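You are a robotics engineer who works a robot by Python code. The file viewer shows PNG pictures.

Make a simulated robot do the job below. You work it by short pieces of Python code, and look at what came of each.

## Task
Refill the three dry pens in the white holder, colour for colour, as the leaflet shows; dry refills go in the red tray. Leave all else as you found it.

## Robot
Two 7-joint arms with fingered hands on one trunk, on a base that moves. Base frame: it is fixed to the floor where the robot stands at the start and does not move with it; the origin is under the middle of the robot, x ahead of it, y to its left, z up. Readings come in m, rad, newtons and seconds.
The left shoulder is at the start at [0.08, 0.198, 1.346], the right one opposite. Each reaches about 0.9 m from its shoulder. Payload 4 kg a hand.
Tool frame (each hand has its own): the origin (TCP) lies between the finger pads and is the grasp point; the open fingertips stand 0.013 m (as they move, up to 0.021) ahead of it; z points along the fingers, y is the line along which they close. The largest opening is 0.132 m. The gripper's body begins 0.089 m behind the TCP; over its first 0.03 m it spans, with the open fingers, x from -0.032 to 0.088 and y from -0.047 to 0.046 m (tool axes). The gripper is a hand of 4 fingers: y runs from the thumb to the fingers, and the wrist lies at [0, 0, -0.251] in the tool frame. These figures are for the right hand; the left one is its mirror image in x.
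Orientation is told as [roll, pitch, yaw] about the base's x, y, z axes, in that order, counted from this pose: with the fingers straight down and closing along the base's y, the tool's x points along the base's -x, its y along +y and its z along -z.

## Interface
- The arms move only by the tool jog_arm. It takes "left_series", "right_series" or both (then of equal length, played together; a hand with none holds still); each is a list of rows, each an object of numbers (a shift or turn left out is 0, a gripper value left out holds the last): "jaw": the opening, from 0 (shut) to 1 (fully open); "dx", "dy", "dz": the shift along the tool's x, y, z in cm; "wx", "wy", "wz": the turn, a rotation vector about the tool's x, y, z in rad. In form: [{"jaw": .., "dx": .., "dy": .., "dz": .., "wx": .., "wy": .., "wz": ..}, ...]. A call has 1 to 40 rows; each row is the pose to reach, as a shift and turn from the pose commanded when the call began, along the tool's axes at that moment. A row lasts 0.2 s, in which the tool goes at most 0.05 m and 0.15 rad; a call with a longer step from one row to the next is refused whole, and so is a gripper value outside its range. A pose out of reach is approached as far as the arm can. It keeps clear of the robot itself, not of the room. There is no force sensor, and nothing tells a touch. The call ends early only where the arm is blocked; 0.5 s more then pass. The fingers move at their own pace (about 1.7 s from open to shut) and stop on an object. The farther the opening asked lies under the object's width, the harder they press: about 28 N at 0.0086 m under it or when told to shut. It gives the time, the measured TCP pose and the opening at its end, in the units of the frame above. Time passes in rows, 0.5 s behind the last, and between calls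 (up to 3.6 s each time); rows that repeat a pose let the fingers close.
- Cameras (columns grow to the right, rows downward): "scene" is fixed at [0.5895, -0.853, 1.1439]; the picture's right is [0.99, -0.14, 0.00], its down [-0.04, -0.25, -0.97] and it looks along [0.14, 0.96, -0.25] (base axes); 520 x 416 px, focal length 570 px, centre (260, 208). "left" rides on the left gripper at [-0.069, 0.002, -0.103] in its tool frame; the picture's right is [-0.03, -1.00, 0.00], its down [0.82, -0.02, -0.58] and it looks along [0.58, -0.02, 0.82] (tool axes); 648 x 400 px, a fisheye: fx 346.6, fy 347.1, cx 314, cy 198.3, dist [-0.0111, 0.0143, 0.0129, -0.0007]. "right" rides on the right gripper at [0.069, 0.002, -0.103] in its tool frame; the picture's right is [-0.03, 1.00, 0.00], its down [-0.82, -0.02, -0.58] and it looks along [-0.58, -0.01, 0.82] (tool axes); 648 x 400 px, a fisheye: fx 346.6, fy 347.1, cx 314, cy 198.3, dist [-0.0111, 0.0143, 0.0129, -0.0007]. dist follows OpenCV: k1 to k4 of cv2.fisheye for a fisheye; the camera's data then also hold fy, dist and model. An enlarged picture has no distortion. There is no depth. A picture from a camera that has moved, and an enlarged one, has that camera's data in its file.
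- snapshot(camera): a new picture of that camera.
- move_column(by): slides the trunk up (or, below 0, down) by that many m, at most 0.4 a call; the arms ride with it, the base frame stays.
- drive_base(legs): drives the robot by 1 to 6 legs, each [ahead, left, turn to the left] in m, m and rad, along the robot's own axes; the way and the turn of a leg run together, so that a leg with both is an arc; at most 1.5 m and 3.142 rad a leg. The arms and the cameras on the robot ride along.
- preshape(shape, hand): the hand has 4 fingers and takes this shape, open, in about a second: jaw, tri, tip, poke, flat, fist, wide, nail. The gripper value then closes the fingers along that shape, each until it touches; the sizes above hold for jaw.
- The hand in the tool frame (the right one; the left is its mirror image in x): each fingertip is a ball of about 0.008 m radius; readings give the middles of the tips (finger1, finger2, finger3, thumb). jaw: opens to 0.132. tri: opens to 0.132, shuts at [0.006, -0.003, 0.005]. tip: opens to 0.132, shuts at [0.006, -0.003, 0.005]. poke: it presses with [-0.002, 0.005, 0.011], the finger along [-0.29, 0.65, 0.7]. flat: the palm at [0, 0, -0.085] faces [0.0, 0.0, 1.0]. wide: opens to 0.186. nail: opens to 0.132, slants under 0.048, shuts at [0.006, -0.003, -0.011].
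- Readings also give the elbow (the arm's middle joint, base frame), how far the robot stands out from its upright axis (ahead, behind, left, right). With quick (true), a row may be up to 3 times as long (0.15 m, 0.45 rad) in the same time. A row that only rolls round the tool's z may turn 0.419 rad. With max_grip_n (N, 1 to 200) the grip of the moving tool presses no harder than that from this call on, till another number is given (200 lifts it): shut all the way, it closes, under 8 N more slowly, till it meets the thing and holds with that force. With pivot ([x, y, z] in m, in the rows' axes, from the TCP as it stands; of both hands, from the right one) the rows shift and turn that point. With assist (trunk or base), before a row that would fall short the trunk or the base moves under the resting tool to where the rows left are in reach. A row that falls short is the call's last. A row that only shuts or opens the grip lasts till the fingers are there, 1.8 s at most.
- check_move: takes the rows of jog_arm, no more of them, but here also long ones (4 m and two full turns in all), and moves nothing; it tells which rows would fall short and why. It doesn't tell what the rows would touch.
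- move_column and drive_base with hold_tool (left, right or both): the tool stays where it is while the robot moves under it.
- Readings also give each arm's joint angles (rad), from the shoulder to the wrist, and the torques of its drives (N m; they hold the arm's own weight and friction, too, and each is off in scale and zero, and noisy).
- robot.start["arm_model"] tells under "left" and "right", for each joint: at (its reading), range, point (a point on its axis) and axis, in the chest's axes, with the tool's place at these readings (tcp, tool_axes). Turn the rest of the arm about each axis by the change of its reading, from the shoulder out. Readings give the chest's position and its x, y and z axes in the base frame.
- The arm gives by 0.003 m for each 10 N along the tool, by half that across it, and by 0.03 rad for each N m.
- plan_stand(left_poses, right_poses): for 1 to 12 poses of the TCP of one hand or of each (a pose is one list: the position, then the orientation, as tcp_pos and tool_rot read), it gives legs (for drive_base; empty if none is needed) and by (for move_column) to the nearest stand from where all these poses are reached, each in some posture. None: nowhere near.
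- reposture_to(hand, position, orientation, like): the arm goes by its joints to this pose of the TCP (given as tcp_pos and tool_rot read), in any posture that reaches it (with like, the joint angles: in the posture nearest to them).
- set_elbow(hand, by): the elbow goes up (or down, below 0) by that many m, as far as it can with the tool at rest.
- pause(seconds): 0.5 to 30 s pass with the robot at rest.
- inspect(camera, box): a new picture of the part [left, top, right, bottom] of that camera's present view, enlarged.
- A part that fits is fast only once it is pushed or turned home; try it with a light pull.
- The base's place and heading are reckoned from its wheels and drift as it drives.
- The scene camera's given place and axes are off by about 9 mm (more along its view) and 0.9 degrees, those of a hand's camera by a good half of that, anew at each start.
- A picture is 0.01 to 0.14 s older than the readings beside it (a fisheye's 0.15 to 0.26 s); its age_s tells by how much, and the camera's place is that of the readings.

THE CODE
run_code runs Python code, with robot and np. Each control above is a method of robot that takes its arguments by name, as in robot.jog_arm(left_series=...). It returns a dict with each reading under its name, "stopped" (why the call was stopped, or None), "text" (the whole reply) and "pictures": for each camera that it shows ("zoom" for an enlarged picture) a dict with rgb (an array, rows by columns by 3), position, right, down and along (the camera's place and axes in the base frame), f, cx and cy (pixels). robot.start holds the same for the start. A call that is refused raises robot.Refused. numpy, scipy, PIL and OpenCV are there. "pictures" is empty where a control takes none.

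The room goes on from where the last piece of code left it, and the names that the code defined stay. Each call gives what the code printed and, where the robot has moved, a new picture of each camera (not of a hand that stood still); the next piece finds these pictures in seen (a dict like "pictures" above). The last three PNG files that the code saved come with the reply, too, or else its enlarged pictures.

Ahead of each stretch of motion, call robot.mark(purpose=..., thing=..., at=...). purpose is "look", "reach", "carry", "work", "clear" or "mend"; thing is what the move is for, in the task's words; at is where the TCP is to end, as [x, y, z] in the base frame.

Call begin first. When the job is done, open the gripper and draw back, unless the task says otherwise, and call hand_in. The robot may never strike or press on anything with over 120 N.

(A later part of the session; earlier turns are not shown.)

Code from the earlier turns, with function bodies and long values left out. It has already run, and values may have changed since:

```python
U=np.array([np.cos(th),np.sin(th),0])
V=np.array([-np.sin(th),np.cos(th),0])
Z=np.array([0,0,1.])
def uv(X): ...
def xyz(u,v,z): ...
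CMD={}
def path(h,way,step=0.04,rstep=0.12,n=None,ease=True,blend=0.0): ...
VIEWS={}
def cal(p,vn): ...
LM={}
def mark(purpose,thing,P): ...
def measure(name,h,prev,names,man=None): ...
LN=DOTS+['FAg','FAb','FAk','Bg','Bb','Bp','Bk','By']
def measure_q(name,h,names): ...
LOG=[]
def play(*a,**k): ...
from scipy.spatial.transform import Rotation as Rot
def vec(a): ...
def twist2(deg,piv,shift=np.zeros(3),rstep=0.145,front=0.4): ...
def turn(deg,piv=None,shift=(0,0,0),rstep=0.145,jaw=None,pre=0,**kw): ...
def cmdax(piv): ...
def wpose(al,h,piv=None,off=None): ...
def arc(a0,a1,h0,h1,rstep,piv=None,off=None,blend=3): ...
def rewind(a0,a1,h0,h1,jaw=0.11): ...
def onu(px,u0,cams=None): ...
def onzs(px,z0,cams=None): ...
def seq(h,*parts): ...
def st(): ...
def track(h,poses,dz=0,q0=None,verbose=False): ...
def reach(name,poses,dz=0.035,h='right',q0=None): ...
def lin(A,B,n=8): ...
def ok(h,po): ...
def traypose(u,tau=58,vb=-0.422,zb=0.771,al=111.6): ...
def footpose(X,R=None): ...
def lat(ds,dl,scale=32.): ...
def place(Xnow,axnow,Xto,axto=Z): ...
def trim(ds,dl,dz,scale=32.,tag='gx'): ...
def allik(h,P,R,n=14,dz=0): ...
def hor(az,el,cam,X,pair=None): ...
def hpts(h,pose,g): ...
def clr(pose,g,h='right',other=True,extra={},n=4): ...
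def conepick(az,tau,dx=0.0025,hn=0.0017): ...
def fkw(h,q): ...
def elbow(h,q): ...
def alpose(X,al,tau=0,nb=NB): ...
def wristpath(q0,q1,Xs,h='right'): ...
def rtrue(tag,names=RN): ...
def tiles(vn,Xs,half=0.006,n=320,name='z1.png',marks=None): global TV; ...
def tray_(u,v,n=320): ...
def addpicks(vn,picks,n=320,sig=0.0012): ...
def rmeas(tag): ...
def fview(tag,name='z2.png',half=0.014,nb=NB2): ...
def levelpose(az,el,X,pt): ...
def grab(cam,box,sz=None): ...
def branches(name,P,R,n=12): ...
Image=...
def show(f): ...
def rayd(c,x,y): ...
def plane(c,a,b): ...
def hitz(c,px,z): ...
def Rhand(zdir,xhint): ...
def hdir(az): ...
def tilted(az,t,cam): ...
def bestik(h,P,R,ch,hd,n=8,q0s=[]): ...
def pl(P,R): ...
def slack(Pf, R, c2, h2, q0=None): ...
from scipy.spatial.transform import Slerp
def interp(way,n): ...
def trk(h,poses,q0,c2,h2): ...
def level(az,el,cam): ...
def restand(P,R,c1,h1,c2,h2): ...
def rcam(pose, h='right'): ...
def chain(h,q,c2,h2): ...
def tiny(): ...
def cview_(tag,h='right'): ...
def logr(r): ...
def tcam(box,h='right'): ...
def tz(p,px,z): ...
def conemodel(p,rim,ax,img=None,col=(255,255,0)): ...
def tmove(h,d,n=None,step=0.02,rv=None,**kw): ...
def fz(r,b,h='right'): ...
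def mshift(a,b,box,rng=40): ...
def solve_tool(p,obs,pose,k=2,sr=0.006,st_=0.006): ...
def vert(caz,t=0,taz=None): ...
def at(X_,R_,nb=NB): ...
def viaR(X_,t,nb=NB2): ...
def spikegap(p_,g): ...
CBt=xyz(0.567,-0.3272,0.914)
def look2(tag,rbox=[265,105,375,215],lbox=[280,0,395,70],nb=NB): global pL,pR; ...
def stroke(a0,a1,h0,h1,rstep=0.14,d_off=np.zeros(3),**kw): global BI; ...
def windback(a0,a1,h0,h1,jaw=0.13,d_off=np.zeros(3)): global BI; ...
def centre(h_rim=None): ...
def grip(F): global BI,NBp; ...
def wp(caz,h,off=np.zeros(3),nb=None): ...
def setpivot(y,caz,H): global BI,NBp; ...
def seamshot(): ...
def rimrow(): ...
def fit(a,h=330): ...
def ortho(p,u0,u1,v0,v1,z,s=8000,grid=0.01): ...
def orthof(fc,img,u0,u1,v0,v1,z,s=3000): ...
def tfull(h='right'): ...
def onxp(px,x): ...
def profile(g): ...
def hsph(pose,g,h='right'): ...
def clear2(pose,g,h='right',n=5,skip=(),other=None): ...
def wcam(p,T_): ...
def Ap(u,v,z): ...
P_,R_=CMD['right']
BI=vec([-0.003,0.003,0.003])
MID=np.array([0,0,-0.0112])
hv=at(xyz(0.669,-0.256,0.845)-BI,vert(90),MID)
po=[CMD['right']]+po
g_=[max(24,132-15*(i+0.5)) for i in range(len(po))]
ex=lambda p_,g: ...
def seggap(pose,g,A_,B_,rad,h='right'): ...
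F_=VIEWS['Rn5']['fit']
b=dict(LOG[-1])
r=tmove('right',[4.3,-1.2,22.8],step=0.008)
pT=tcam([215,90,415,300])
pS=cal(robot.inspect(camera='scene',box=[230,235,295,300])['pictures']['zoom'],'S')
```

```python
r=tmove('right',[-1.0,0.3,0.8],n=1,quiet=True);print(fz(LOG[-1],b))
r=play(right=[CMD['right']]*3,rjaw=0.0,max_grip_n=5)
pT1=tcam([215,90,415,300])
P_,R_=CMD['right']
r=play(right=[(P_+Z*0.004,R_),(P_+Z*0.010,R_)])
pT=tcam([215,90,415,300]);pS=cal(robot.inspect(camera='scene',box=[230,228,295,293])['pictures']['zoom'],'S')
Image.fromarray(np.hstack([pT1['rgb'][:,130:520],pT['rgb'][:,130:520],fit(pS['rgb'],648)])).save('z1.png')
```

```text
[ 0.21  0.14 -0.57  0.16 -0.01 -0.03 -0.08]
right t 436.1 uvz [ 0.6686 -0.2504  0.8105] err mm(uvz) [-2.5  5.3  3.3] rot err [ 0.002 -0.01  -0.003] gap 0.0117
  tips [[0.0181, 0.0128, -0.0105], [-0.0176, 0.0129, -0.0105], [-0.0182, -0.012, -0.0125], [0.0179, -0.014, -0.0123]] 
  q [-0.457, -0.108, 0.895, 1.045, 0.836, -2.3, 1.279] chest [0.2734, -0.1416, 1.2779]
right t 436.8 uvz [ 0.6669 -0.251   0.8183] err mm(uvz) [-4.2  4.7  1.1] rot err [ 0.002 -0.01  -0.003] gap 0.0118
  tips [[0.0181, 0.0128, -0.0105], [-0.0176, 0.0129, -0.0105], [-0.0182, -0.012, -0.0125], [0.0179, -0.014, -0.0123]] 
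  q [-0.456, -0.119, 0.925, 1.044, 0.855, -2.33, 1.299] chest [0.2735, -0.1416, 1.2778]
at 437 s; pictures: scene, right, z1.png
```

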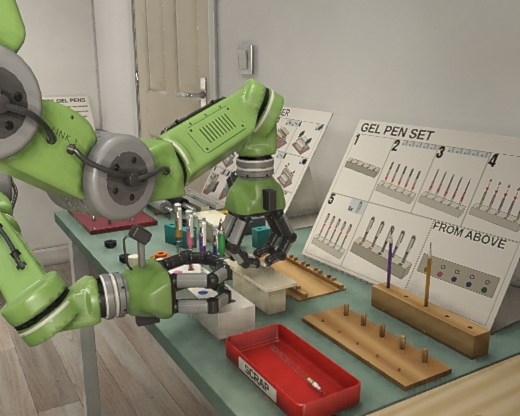

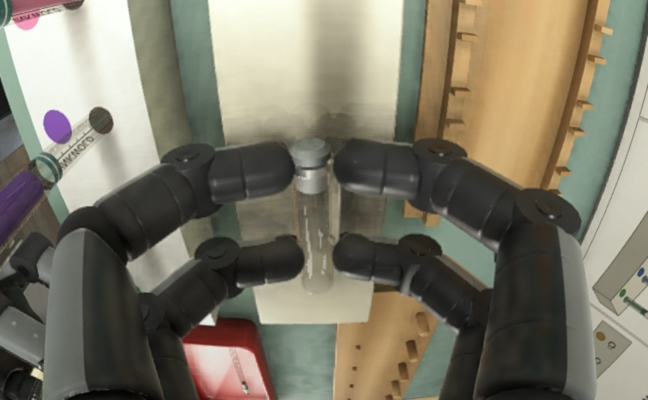

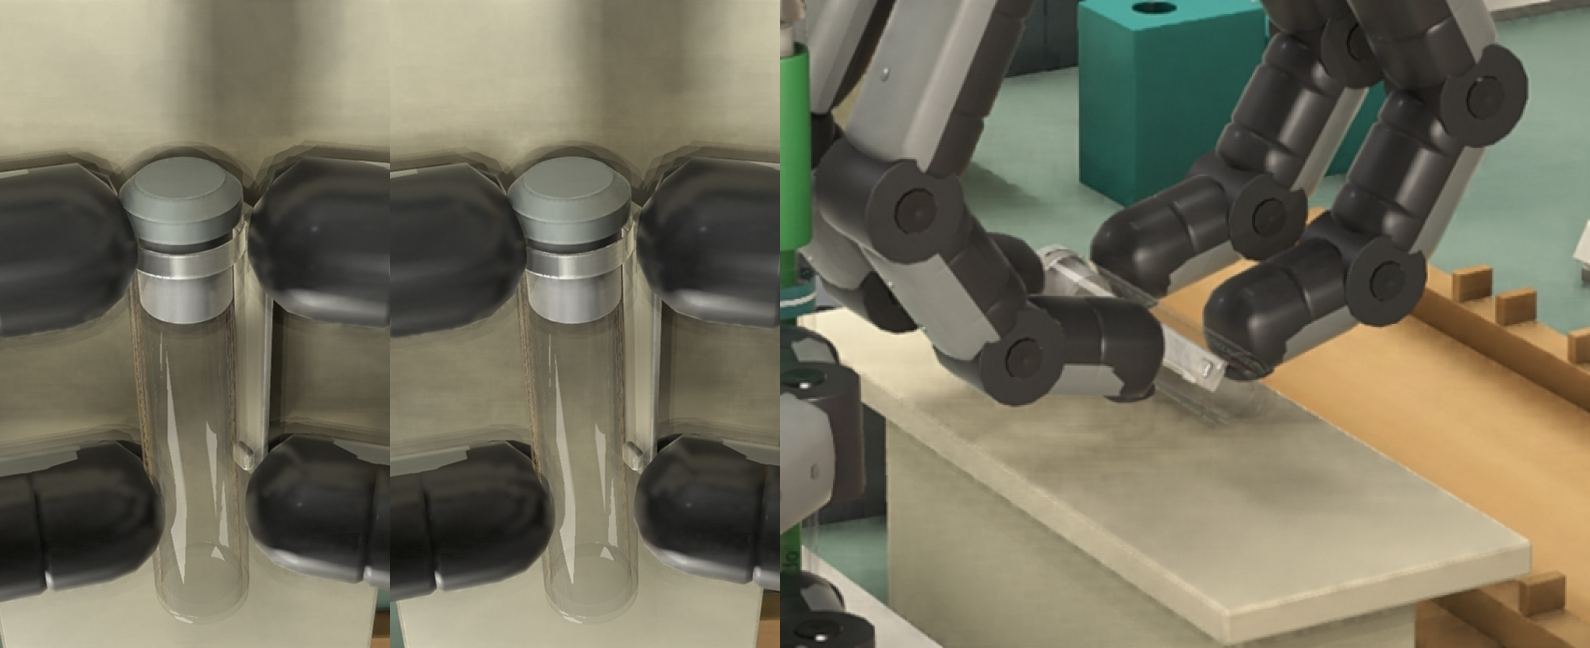

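```python
r=play(right=[CMD['right']]*2,rjaw=0.0,max_grip_n=15);pT1=tcam([215,90,415,300])
r=robot.pause(seconds=1.0);logr(r);print(r['right_fingertips']);pT2=tcam([215,90,415,300])
pS=cal(robot.inspect(camera='scene',box=[230,228,295,293])['pictures']['zoom'],'S')
Image.fromarray(np.hstack([pT1['rgb'][:,130:520],pT2['rgb'][:,130:520],fit(pS['rgb'],648)])).save('z1.png')
```

```text
right t 437.7 uvz [ 0.6671 -0.2509  0.8182] err mm(uvz) [-4.   4.8  1. ] rot err [ 0.001 -0.008 -0.003] gap 0.0104
  tips [[0.0185, 0.0131, -0.0115], [-0.0176, 0.0129, -0.0105], [-0.0188, -0.0115, -0.0127], [0.0184, -0.0119, -0.0127]] 
  q [-0.456, -0.117, 0.925, 1.042, 0.855, -2.33, 1.299] chest [0.2736, -0.1415, 1.2779]
[[0.0185, 0.0131, -0.0115], [-0.0176, 0.0129, -0.0105], [-0.0188, -0.0115, -0.0127], [0.0184, -0.0119, -0.0127]]
at 439 s; pictures: scene, z1.png
```

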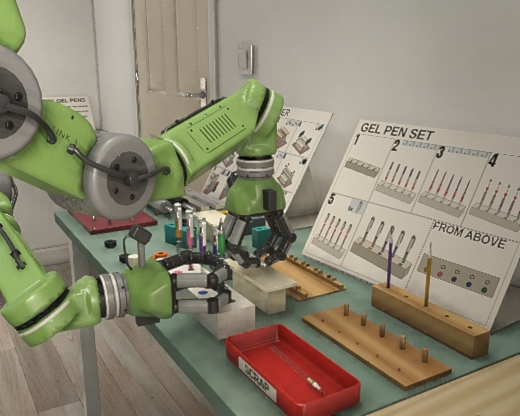

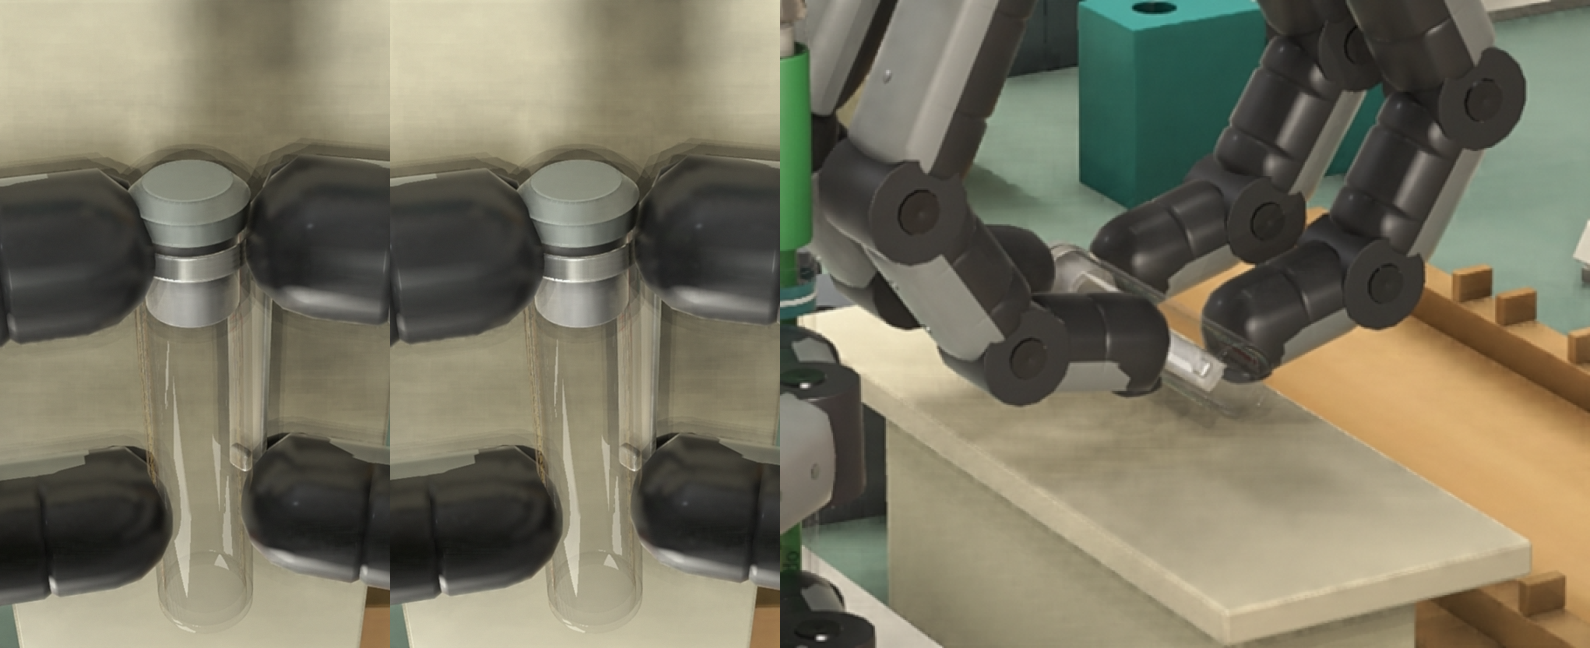

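```python
for za in (-0.008,-0.0095,-0.011):
    t_=tz(pT2,(321,183),za);o_=tz(pT2,(335,592),za)
    print(za,(t_*1000).round(1),(o_*1000).round(1),round(np.linalg.norm(t_-o_)*1000,1),'dia top',round(np.linalg.norm(tz(pT2,(260,200),za)-tz(pT2,(381,198),za))*1000,2),'dia open',round(np.linalg.norm(tz(pT2,(288,592),za)-tz(pT2,(382,590),za))*1000,2))
za=-0.0095;CAPT=tz(pT2,(321,183),za);CAPO=tz(pT2,(335,592),za)
mark('carry','green pen cap',CBt+Z*0.06)
r=robot.move_column(by=0.125,hold_tool='left');logr(r);CMD['right']=(CMD['right'][0]+Z*0.125,CMD['right'][1])
print(r['stopped'],uv(np.array(r['right_tcp_pos']))-uv(CMD['right'][0]),r['right_fingertips'],uv(np.array(r['left_tcp_pos'])),r['left_joint angles'],r['chest position'])
measure_q('Ln6','left',LN);print(uv(VIEWS['Ln6']['fit'][0]))
pS=cal(robot.inspect(camera='scene',box=[200,215,250,265])['pictures']['zoom'],'S');pL=cal(robot.inspect(camera='left',box=[280,0,395,70])['pictures']['zoom'],'Ln6')
Image.fromarray(np.hstack([pL['rgb'],fit(pS['rgb'],648)])).save('z1.png')
```

```text
-0.008 [22.8 -0.5 -8. ] [-37.8   0.2  -8. ] 60.6 dia top 12.12 dia open 12.57
-0.0095 [23.6 -0.5 -9.5] [-36.    0.2  -9.5] 59.6 dia top 11.92 dia open 12.37
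-0.011 [ 24.3  -0.5 -11. ] [-34.3   0.2 -11. ] 58.6 dia top 11.72 dia open 12.16
None [-0.0024  0.0047  0.0007] [[0.0185, 0.0131, -0.0115], [-0.0182, 0.0126, -0.0109], [-0.0175, -0.0116, -0.012], [0.0177, -0.0122, -0.012]] [ 0.5754 -0.327   0.844 ] [-1.405, -0.003, 0.255, 0.578, 0.911, 1.696, 0.25] [0.2718, -0.1433, 1.3989]
[ 0.5759 -0.3304  0.8462]
at 442 s; pictures: scene, right, left, z1.png
```

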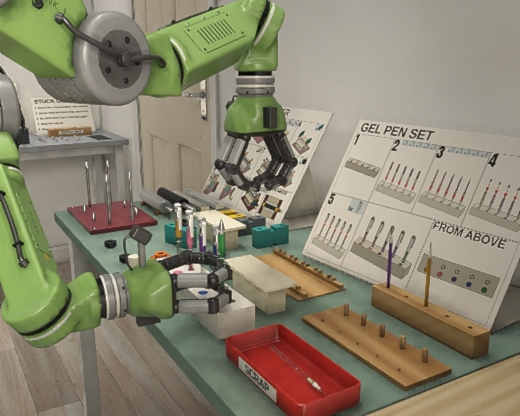

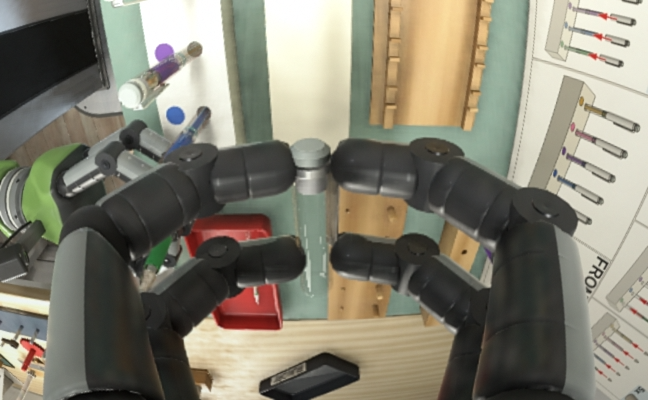

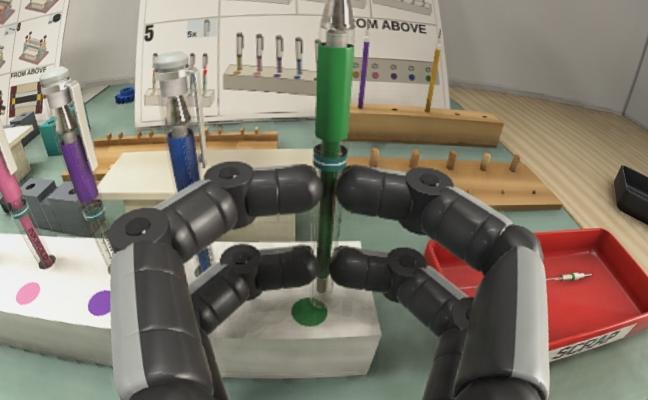

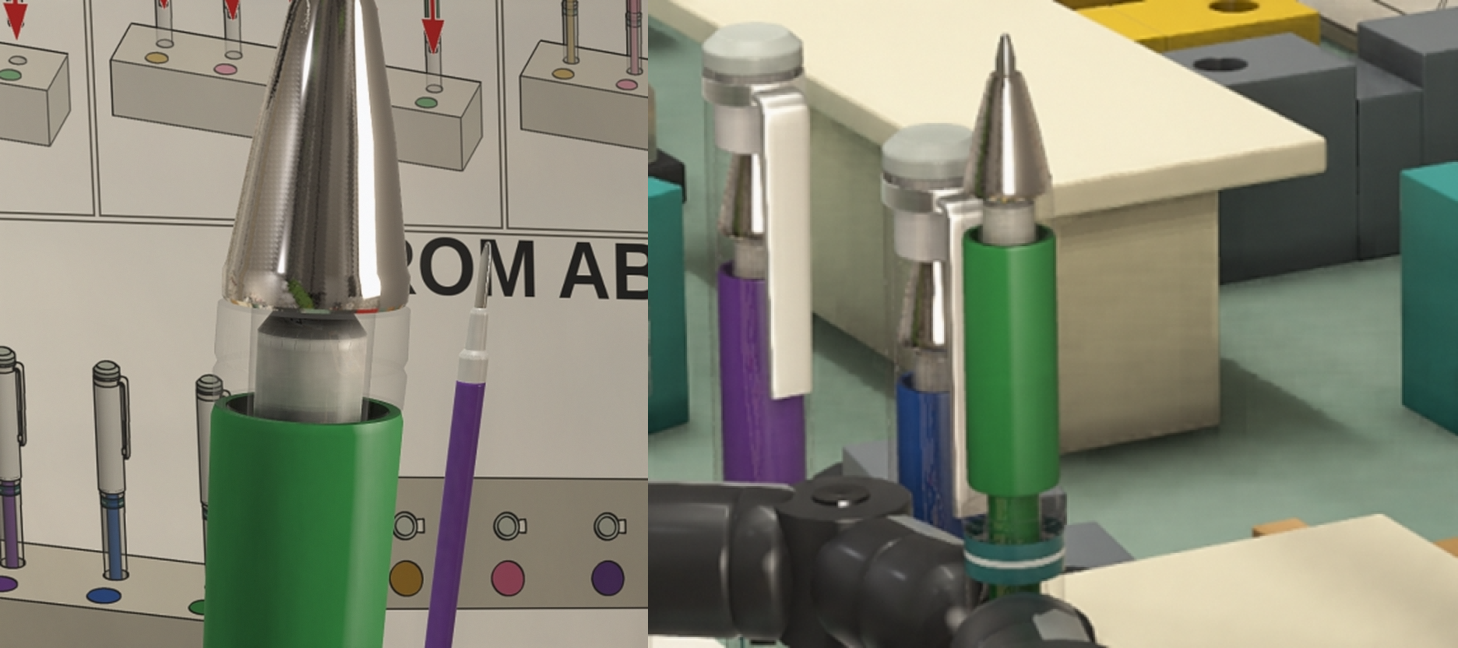

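```python
tiny()
def tri2(a,pa,b,pb):
    o1,d1=rayd(a,*pa);o2,d2=rayd(b,*pb);t=np.linalg.lstsq(np.c_[d1,-d2],o2-o1,rcond=None)[0]
    return (o1+d1*t[0]+o2+d2*t[1])/2,round(np.linalg.norm(o1+d1*t[0]-o2-d2*t[1])*1000,2)
k_=648/416
S1,e=tri2(pL,(307,410),pS,(363/k_,236/k_));print('sleeve top',uv(S1),e)
pL2=cal(robot.inspect(camera='left',box=[295,125,365,195])['pictures']['zoom'],'Ln6')
Image.fromarray(pL2['rgb']).save('z1.png')
Rl_=level(90,0,-1)
ax_t=(CAPT-CAPO)/np.linalg.norm(CAPT-CAPO)
Rl_=Rot.align_vectors([Z],[Rl_@ax_t])[0].as_matrix()@Rl_
TIPc=S1+Z*0.0232
BI=vec([-0.002,0.003,-0.001])
hv=at(TIPc+Z*0.010-BI,Rl_,CAPO)
P_,R_=CMD['right'];sl_=Slerp([0,1],Rot.from_matrix([R_,Rl_]))
way=[at(xyz(0.63,-0.33,0.965),sl_(0.5).as_matrix(),CAPO),(hv[0]+Z*0.012+U*0.008-V*0.004,Rl_),hv]
po=path('right',way,step=0.025,rstep=0.12,blend=1.0)
oth=(VIEWS['Ln6']['fit'],10,'left')
print(len(po),[min(clear2((p_[0]+BI,p_[1]),12,other=oth).items(),key=lambda x:x[1]) for p_ in po[::2]])
print([seggap((p_[0]+BI,p_[1]),12,S1-Z*0.1,TIPc,0.003) for p_ in po[::2]],[round(uv(p_[0]+p_[1]@CAPO)[2],3) for p_ in po[::2]])
low=(hv[0]-Z*0.064,Rl_);print('low',clear2((low[0]+BI,low[1]),12,other=oth))
print(ok('right',po+[low]))
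ch,hd,qs=st();Q,E=trk('right',po+[low],qs['right'],ch,hd);print(Q[::3].round(2),Q[-1].round(2),E.max())
```

```text
sleeve top [ 0.5678 -0.3294  0.9097] 1.55
18 [('blue', 64.4), ('blue', 64.5), ('blue', 66.6), ('blue', 70.7), ('blue', 74.8), ('blue', 74.7), ('blue', 76.1), ('other', 67.3), ('other', 53.8)]
[79.5, 71.1, 59.1, 50.4, 44.4, 36.3, 31.2, 28.2, 22.3] [np.float64(0.952), np.float64(0.954), np.float64(0.958), np.float64(0.961), np.float64(0.963), np.float64(0.96), np.float64(0.957), np.float64(0.955), np.float64(0.947)]
low {'other': 9.6, 'blue': 39.2, 'tray': 70.9, 'plate': 81.9, 'holder': 84.8}
every row is in reach
[[-0.43 -0.12  0.95  1.01  0.88 -2.33  1.27]
 [-0.28 -0.27  1.01  1.14  1.08 -2.29  1.16]
 [-0.03 -0.4   1.04  1.21  1.43 -2.26  0.99]
 [ 0.19 -0.45  1.02  1.15  1.8  -2.31  0.85]
 [ 0.35 -0.43  0.96  0.97  2.17 -2.44  0.77]
 [ 0.42 -0.36  0.88  0.74  2.53 -2.65  0.78]
 [ 0.43 -0.15  0.59  0.62  2.37 -2.56  0.49]] [ 0.43 -0.15  0.59  0.62  2.37 -2.56  0.49] 5.693906605867745e-06
at 442 s; pictures: scene, z0.png, z1.png
```

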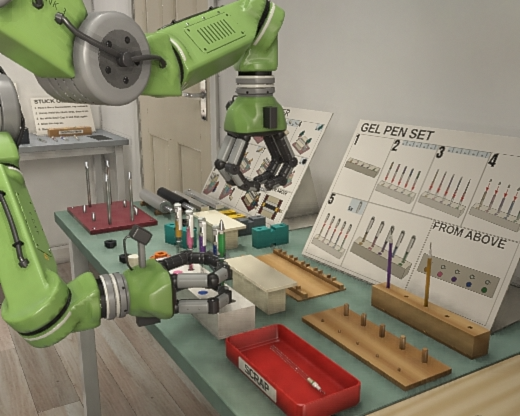

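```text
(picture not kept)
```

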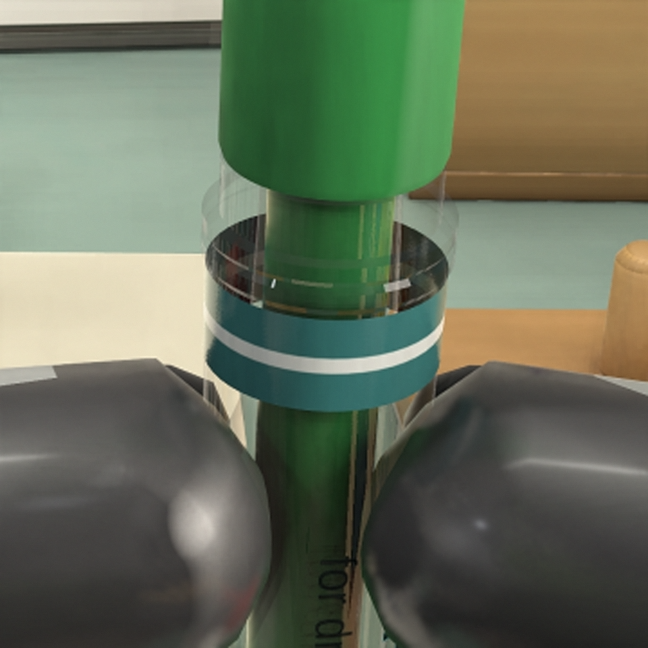

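```python
r=play(right=po+[po[-1]])
pT=tcam([255,130,385,400]);pL=cal(robot.inspect(camera='left',box=[280,0,395,70])['pictures']['zoom'],'Ln6')
Image.fromarray(pT['rgb']).resize((1296,1296),Image.LANCZOS).crop((300,0,1000,1296)).save('z1.png')
```

```text
right t 445.6 uvz [ 0.5661 -0.3194  0.9799] err mm(uvz) [-4.   3.5  0. ] rot err [-0.    -0.012 -0.003] gap 0.0098
  tips [[0.0185, 0.0131, -0.0115], [-0.0182, 0.0126, -0.0109], [-0.0184, -0.0119, -0.0109], [0.018, -0.013, -0.0112]] 
  q [0.422, -0.421, 0.906, 0.768, 2.505, -2.623, 0.735] chest [0.2721, -0.1427, 1.3971]
at 446 s; pictures: scene, right, z1.png
```

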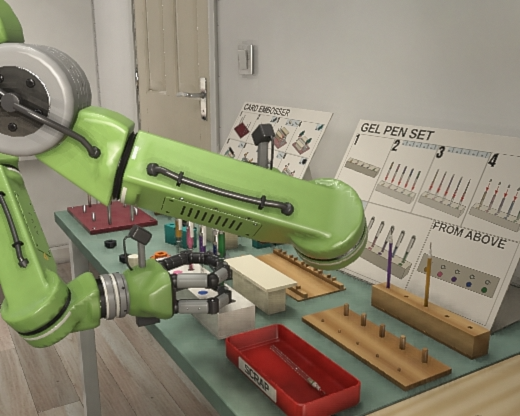

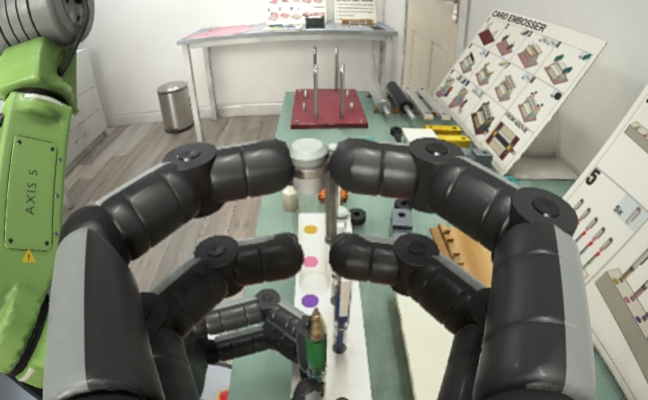

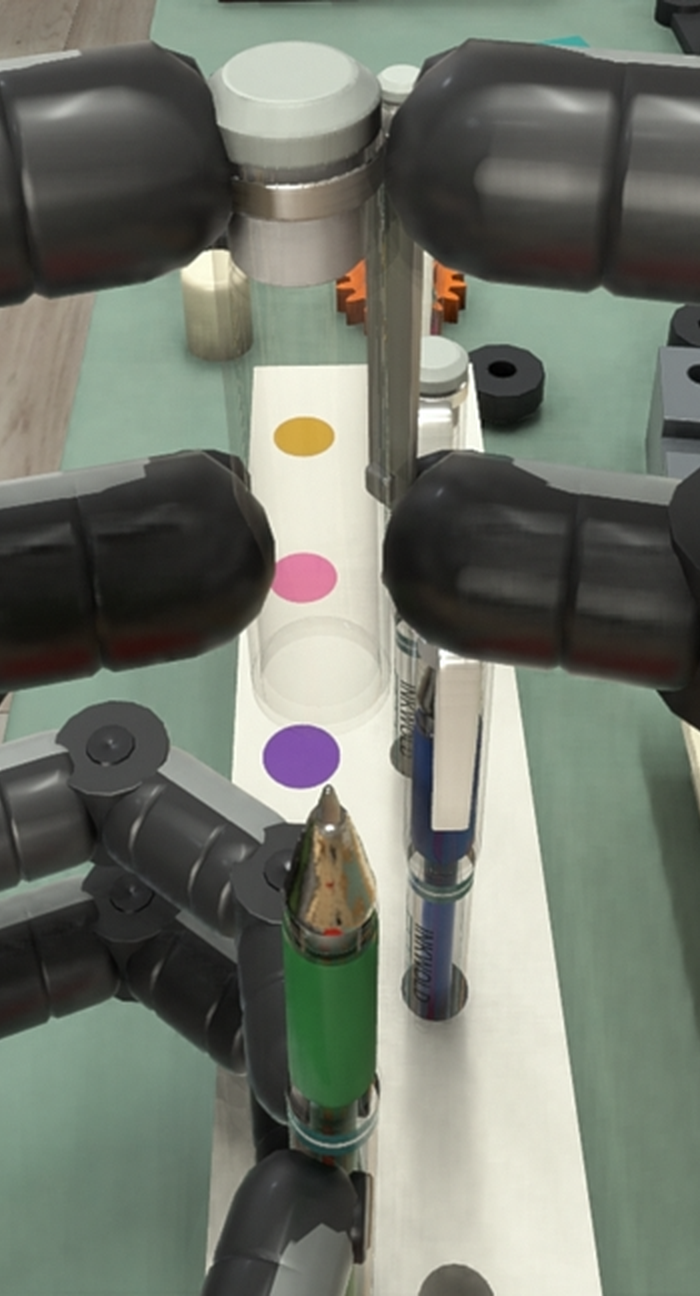

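```python
obs=[(LM['doty'],(604,436),0.4),(LM['dotk'],(604,578),0.4),(LM['dotp'],(601,757),0.4),(LM['holeb'],(734,990),0.4)]
Tt=solve_tool(pT,obs,CMD['right']);w=wcam(pT,Tt)
CAPT=tz(pT,(597/2,78/2),-0.0095);CAPO=tz(pT,(621/2,672/2),-0.0095);print(CAPT*1000,CAPO*1000)
co=Tt[0]+Tt[1]@CAPO;ct=Tt[0]+Tt[1]@CAPT;print('cap mouth',uv(co),'top',uv(ct))
tip=hitz(w,(629/2,788/2),0.9319);ring=hitz(w,(633/2,1110/2),0.8732);print('tip',uv(tip),'ring',uv(ring))
def onu_(c,px,u0):
    o,d=rayd(c,*px);return o+d*(u0-o@U)/(d@U)
print('left: sleeve top',uv(onu_(pL,(307,410),0.5678)),'ring',uv(onu_(pL2,(325,320),0.5678)))
tiny()
```

```text
shift uvz [1.9 5.1 1.6] rot [-0.0022  0.0002 -0.0004] res [0.24 0.26 0.02 0.02]
[23.4888 -1.8692 -9.5   ] [-34.7259  -1.3171  -9.5   ]
cap mouth [ 0.5702 -0.3273  0.9467] top [ 0.5703 -0.3273  1.0049]
tip [ 0.5705 -0.3284  0.9319] ring [ 0.5694 -0.329   0.8732]
left: sleeve top [ 0.5678 -0.3292  0.9104] ring [ 0.5678 -0.3297  0.8741]
at 446 s; pictures: z0.png
```

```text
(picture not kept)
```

```python
axp=(tip-ring)/np.linalg.norm(tip-ring);axc=(ct-co)/np.linalg.norm(ct-co)
dR=Rot.align_vectors([axp],[axc])[0].as_matrix()
P_,R_=CMD['right'];m_cmd=P_+R_@CAPO
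tgt=tip-axp*0.012;m_new=m_cmd+(tgt-co);R2=dR@R_
lat_=(tgt-co)-axp*((tgt-co)@axp)
po=[at(m_cmd+lat_*f+(tgt-co-lat_)*g,Slerp([0,1],Rot.from_matrix([R_,R2]))(f).as_matrix(),CAPO) for f,g in ((0.5,0.1),(1,0.3),(1,0.55),(1,0.8),(1,0.95),(1,1),(1,1))]
mark('work','green pen cap',po[-1][0]-Z*0.043)
r=play(right=po);b=dict(LOG[-1])
def capviews():
    global pT,pL
    pT=tcam([265,215,375,375]);pL=cal(robot.inspect(camera='left',box=[265,0,405,175])['pictures']['zoom'],'Ln6')
    Image.fromarray(np.hstack([pT['rgb'][:,120:530],pL['rgb']])).save('z1.png')
capviews()
```

```text
right t 447.1 uvz [ 0.5667 -0.3201  0.9526] err mm(uvz) [-4.   3.7 -0.3] rot err [ 0.001 -0.01  -0.005] gap 0.0098
  tips [[0.0185, 0.0131, -0.0115], [-0.0182, 0.0126, -0.0109], [-0.0184, -0.0119, -0.0109], [0.018, -0.013, -0.0112]] 
  q [0.424, -0.339, 0.813, 0.71, 2.445, -2.597, 0.651] chest [0.2722, -0.1427, 1.3971]
at 447 s; pictures: scene, right, left, z1.png
```

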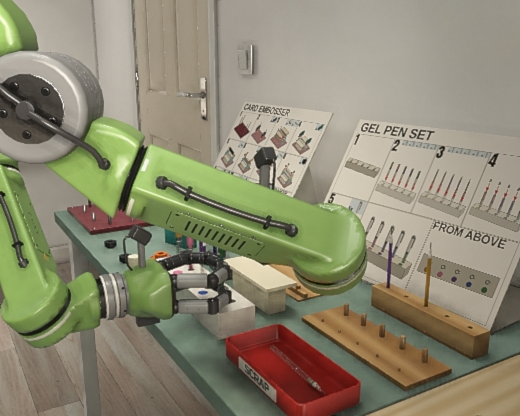

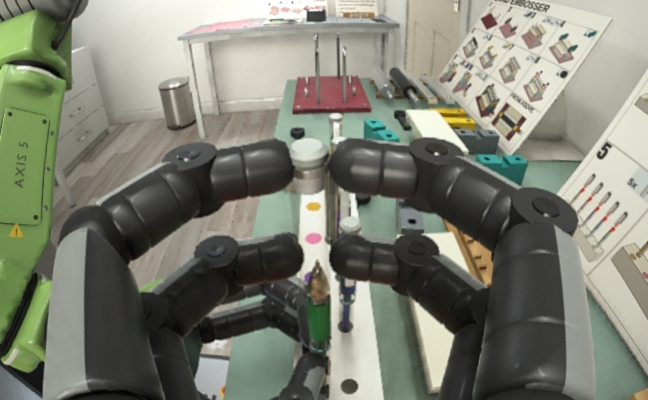

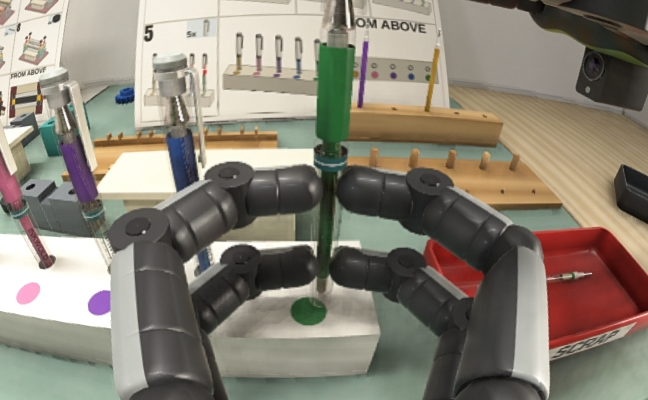

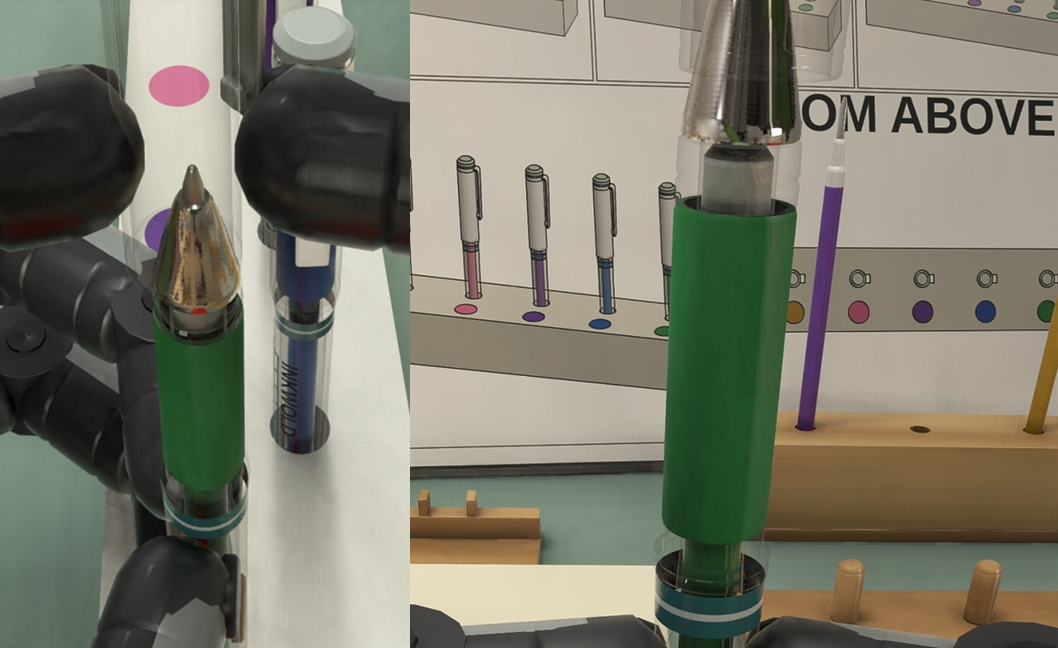

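```python
P_,R_=CMD['right'];d1=vec([0.0011,0.0012,0])
po=[(P_+d1*0.7-axp*0.001,R_),(P_+d1-axp*0.003,R_),(P_+d1-axp*0.005,R_),(P_+d1-axp*0.005,R_)]
r=play(right=po);print(fz(LOG[-1],b),fz(LOG[-1],b,'left'))
pT=tcam([292,255,344,335]);pL=cal(robot.inspect(camera='left',box=[305,0,370,65])['pictures']['zoom'],'Ln6')
Image.fromarray(np.hstack([pT['rgb'][:,100:550],pL['rgb']])).save('z1.png')
```

```text
right t 448.0 uvz [ 0.5674 -0.3183  0.9498] err mm(uvz) [-4.2  4.3  1.9] rot err [ 0.002 -0.012 -0.004] gap 0.0098
  tips [[0.0185, 0.0131, -0.0115], [-0.0182, 0.0126, -0.0109], [-0.0177, -0.0125, -0.0106], [0.018, -0.013, -0.0112]] 
  q [0.419, -0.325, 0.794, 0.707, 2.428, -2.58, 0.627] chest [0.2718, -0.1429, 1.3972]
[-0.02 -1.44 -1.42 -1.09 -1.03 -0.62  0.01] [-0.21 -0.22  0.2   0.45  0.04 -0.13 -0.03]
at 448 s; pictures: scene, right, z1.png
```

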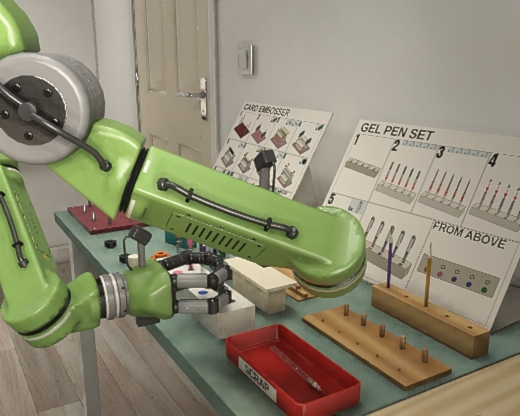

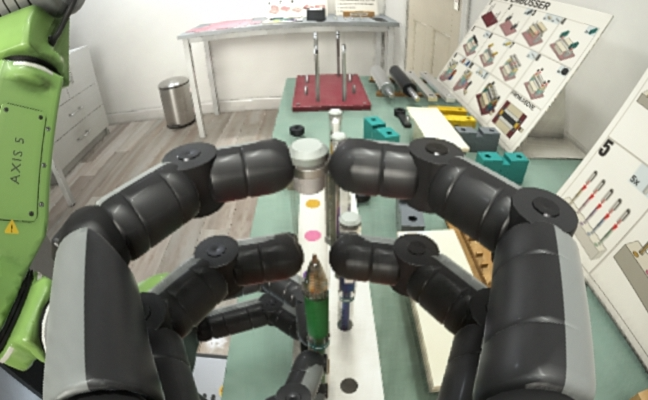

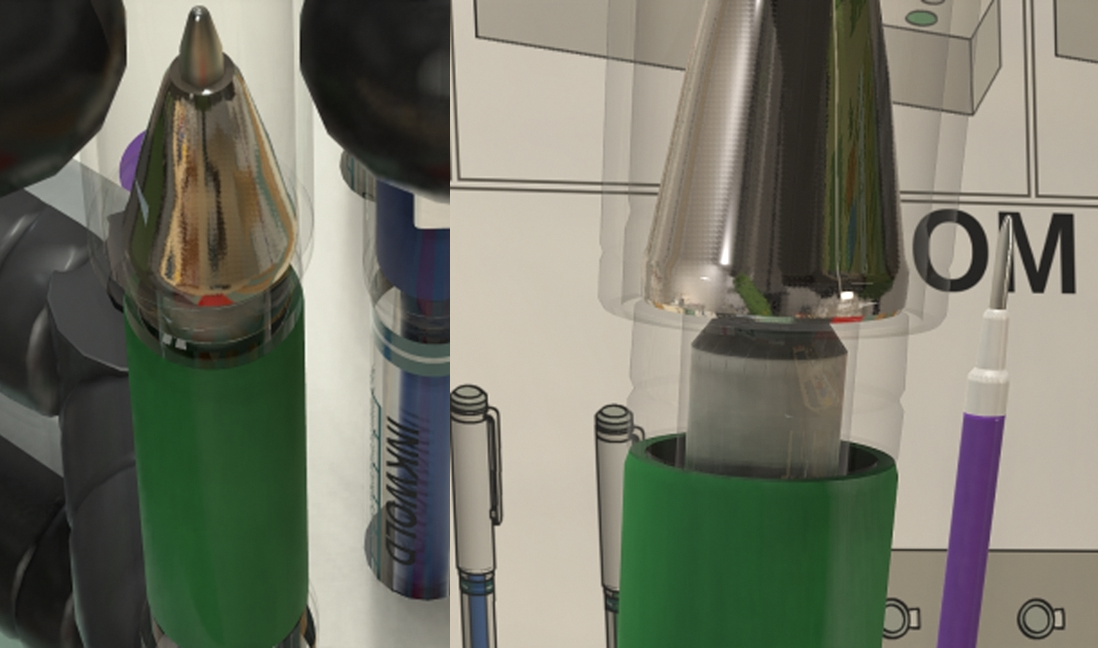

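```python
P_,R_=CMD['right'];d1=vec([0.0008,0,0])
po=[(P_+d1*0.5+axp*0.002,R_),(P_+d1+axp*0.002,R_),(P_+d1,R_),(P_+d1-axp*0.002,R_),(P_+d1-axp*0.002,R_)]
r=play(right=po);print(fz(LOG[-1],b),fz(LOG[-1],b,'left'))
def fitviews(rb=[292,245,344,325],lb=[305,10,370,75]):
    global pT,pL
    pT=tcam(rb);pL=cal(robot.inspect(camera='left',box=lb)['pictures']['zoom'],'Ln6')
    Image.fromarray(np.hstack([pT['rgb'][:,100:550],pL['rgb']])).save('z1.png')
fitviews()
```

```text
right t 449.2 uvz [ 0.5682 -0.3184  0.9469] err mm(uvz) [-4.3  4.3  1. ] rot err [ 0.    -0.009 -0.003] gap 0.0101
  tips [[0.0185, 0.0131, -0.0115], [-0.0182, 0.0126, -0.0109], [-0.0183, -0.0117, -0.0116], [0.018, -0.013, -0.0112]] 
  q [0.419, -0.309, 0.778, 0.695, 2.421, -2.576, 0.614] chest [0.2722, -0.1427, 1.397]
[ 0.22  1.13 -0.37  0.12  0.25  0.15 -0.06] [-0.3  -0.14  0.04  0.41 -0.06 -0.04 -0.01]
at 449 s; pictures: scene, right, left, z1.png
```

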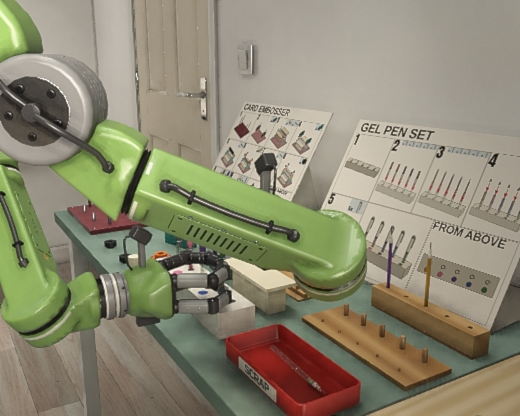

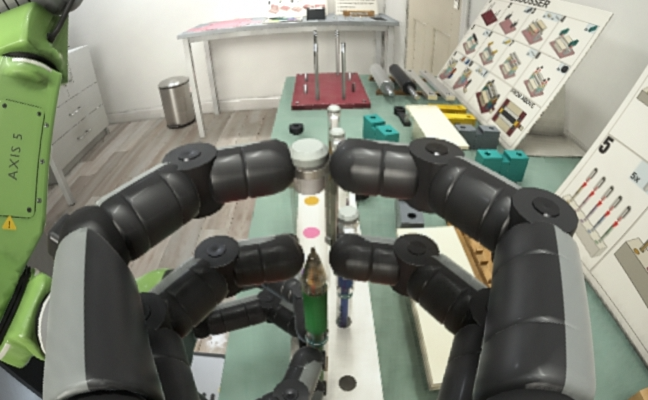

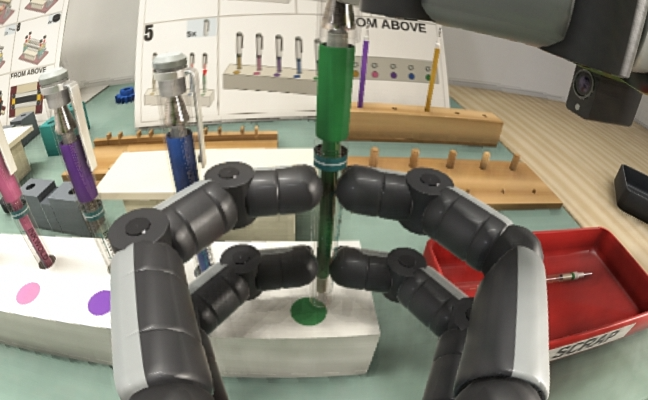

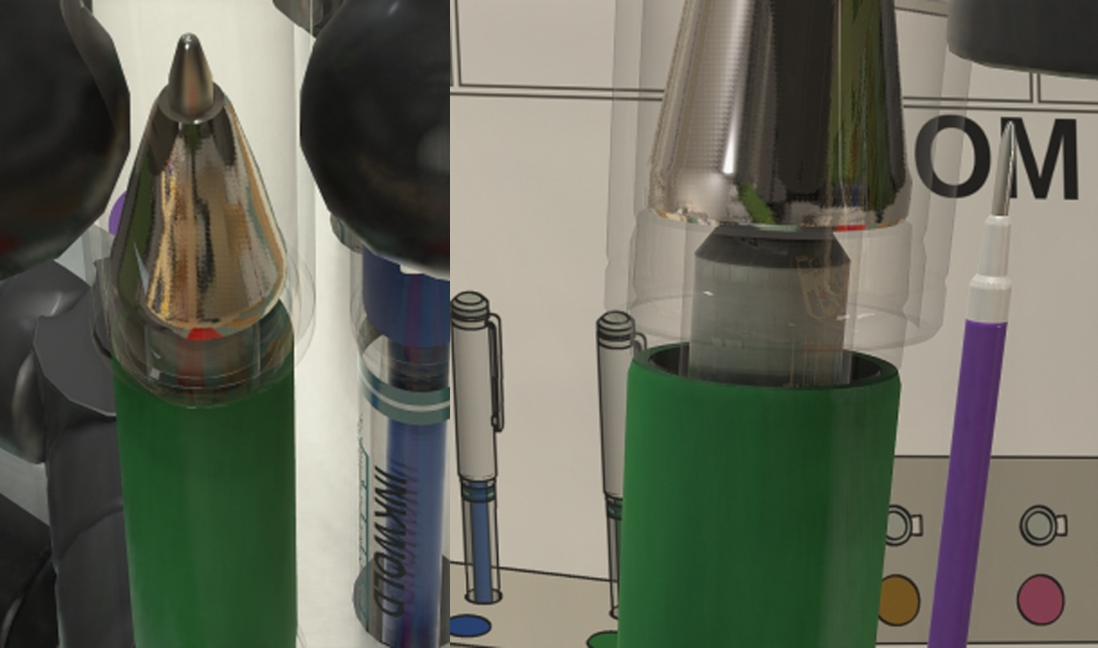

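```python
P_,R_=CMD['right']
po=[(P_-axp*d/1000,R_) for d in (1.5,4,8,13,18,23,26.5,28,28)]
r=play(right=po);print(fz(LOG[-1],b),fz(LOG[-1],b,'left'),r['left_fingertips'])
fitviews([275,130,360,300],[290,105,375,190])
```

```text
right t 451.1 uvz [ 0.569  -0.3191  0.9179] err mm(uvz) [-2.9  3.9 -0. ] rot err [ 0.002 -0.01  -0.004] gap 0.0102
  tips [[0.0185, 0.0131, -0.0115], [-0.0182, 0.0126, -0.0109], [-0.0183, -0.0117, -0.0116], [0.018, -0.013, -0.0112]] 
  q [0.419, -0.211, 0.663, 0.632, 2.358, -2.538, 0.499] chest [0.2722, -0.1427, 1.3971]
[-0.03  0.85 -0.26  0.24  0.17  0.07 -0.02] [-0.39 -0.31 -0.16  0.13 -0.05 -0.09  0.  ] [[-0.0178, 0.0101, -0.0116], [0.0184, 0.0104, -0.0119], [0.0175, -0.0092, -0.0123], [-0.0186, -0.0105, -0.0122]]
at 451 s; pictures: scene, right, z1.png
```

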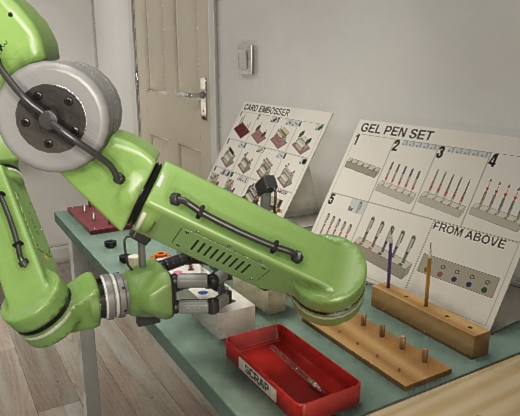

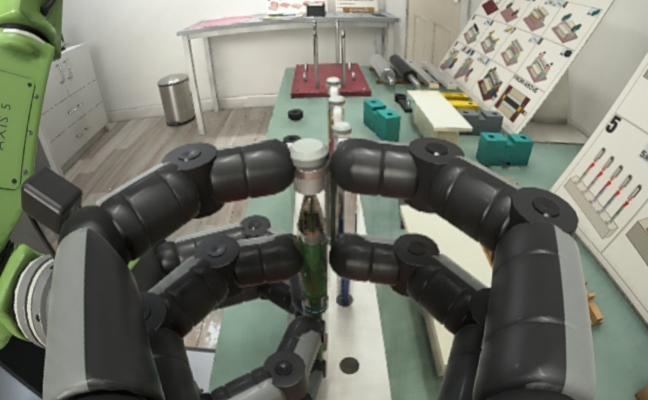

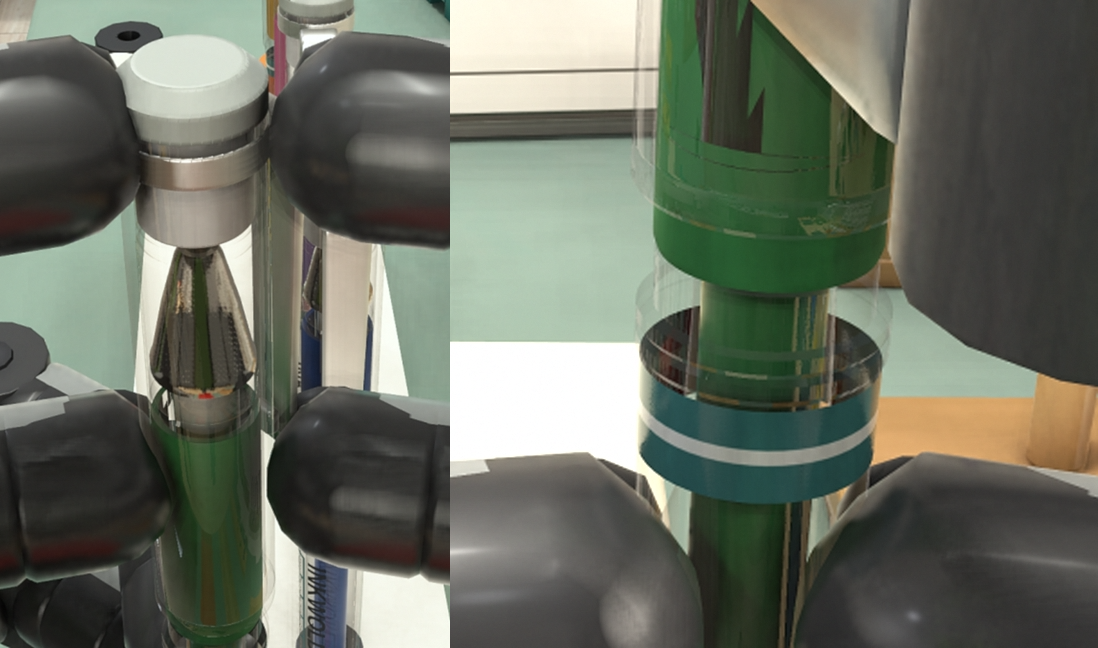

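```python
b=dict(LOG[-1]);P0c,R_=CMD['right']
def ringshot(): return robot.inspect(camera='left',box=[300,120,365,185])['pictures']['zoom']['rgb'][80:560,130:520]
ims=[ringshot()]
for ds in ((2.5,5,5),(7.5,7.5),(10,10)):
    r=play(right=[(P0c-axp*d/1000,R_) for d in ds],quiet=True);dt=fz(LOG[-1],b)
    print(ds[-1],dt,round(uv(np.array(r['right_tcp_pos']))[2],4),r['right_fingertips'][0],r['right_fingertips'][3]);ims.append(ringshot())
    if -dt[4]/0.25>12: break
Image.fromarray(np.hstack(ims)).save('z1.png')
```

```text
5 [ 0.37 -0.37 -1.07 -0.81 -0.96 -0.31  0.  ] 0.9151 [0.0185, 0.0131, -0.0115] [0.018, -0.013, -0.0112]
7.5 [-0.13 -1.38 -2.61 -1.47 -1.74 -0.72 -0.09] 0.9146 [0.0185, 0.0131, -0.0115] [0.018, -0.013, -0.0112]
10 [ 0.92 -1.77 -3.07 -2.08 -2.61 -0.97 -0.11] 0.9125 [0.0184, 0.0124, -0.0125] [0.018, -0.013, -0.0112]
at 453 s; pictures: scene, right, z1.png
```

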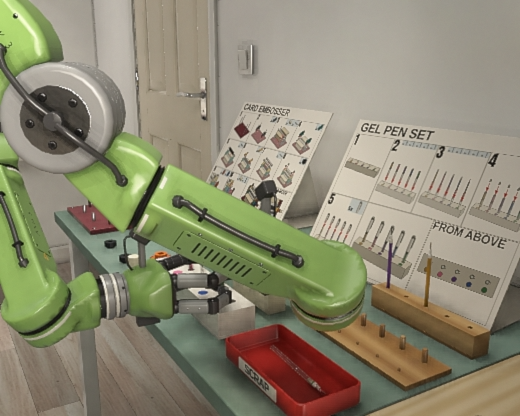

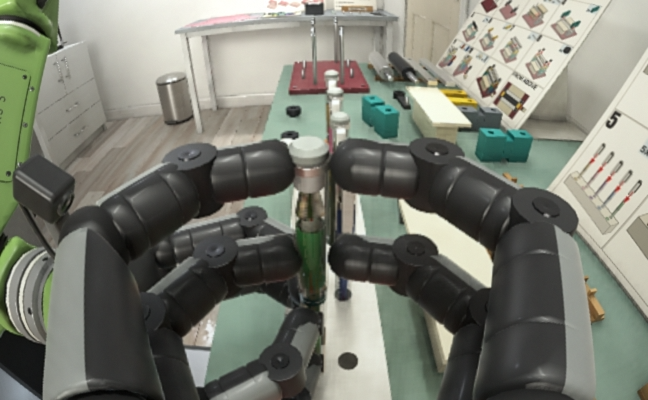

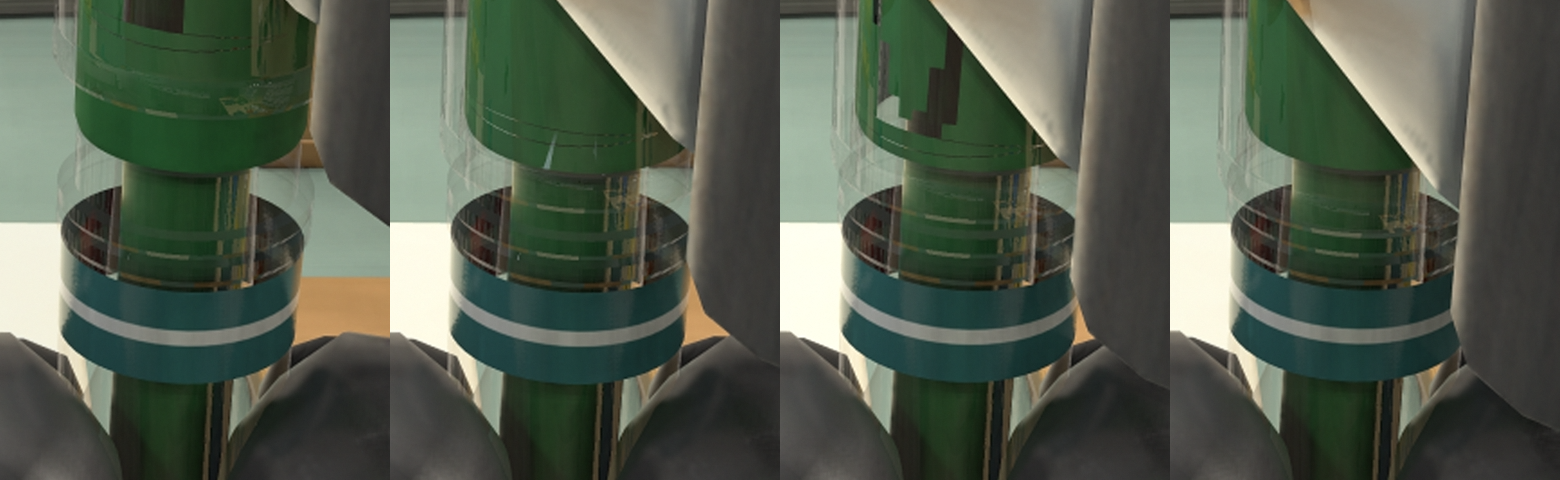

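```python
ims=[ims[-1]]
for ds in ((12,12),(14,14)):
    r=play(right=[(P0c-axp*d/1000,R_) for d in ds],quiet=True);dt=fz(LOG[-1],b)
    print(ds[-1],dt,round(uv(np.array(r['right_tcp_pos']))[2],4),r['right_fingertips'],r['left_fingertips']);ims.append(ringshot())
    if -dt[4]/0.25>14: break
pT=tcam([275,130,360,300])
Image.fromarray(np.hstack([fit(i,648) for i in ims]+[pT['rgb'][:,100:550]])).save('z1.png')
```

```text
12 [ 0.92 -1.91 -3.37 -2.54 -2.94 -1.21 -0.1 ] 0.9124 [[0.0184, 0.0124, -0.0125], [-0.0183, 0.0123, -0.0113], [-0.0182, -0.0122, -0.0112], [0.0178, -0.0123, -0.0119]] [[-0.0178, 0.0101, -0.0116], [0.0184, 0.0104, -0.0119], [0.0175, -0.0092, -0.0123], [-0.0186, -0.0105, -0.0122]]
14 [ 0.75 -0.46 -3.14 -2.39 -2.56 -0.83 -0.27] 0.9095 [[0.0176, 0.0119, -0.0112], [-0.0175, 0.0108, -0.0108], [-0.0181, -0.0123, -0.0114], [0.0182, -0.0122, -0.0137]] [[-0.0181, 0.0097, -0.0111], [0.0184, 0.0104, -0.0119], [0.0175, -0.0092, -0.0123], [-0.0186, -0.0105, -0.0122]]
at 454 s; pictures: scene, right
```

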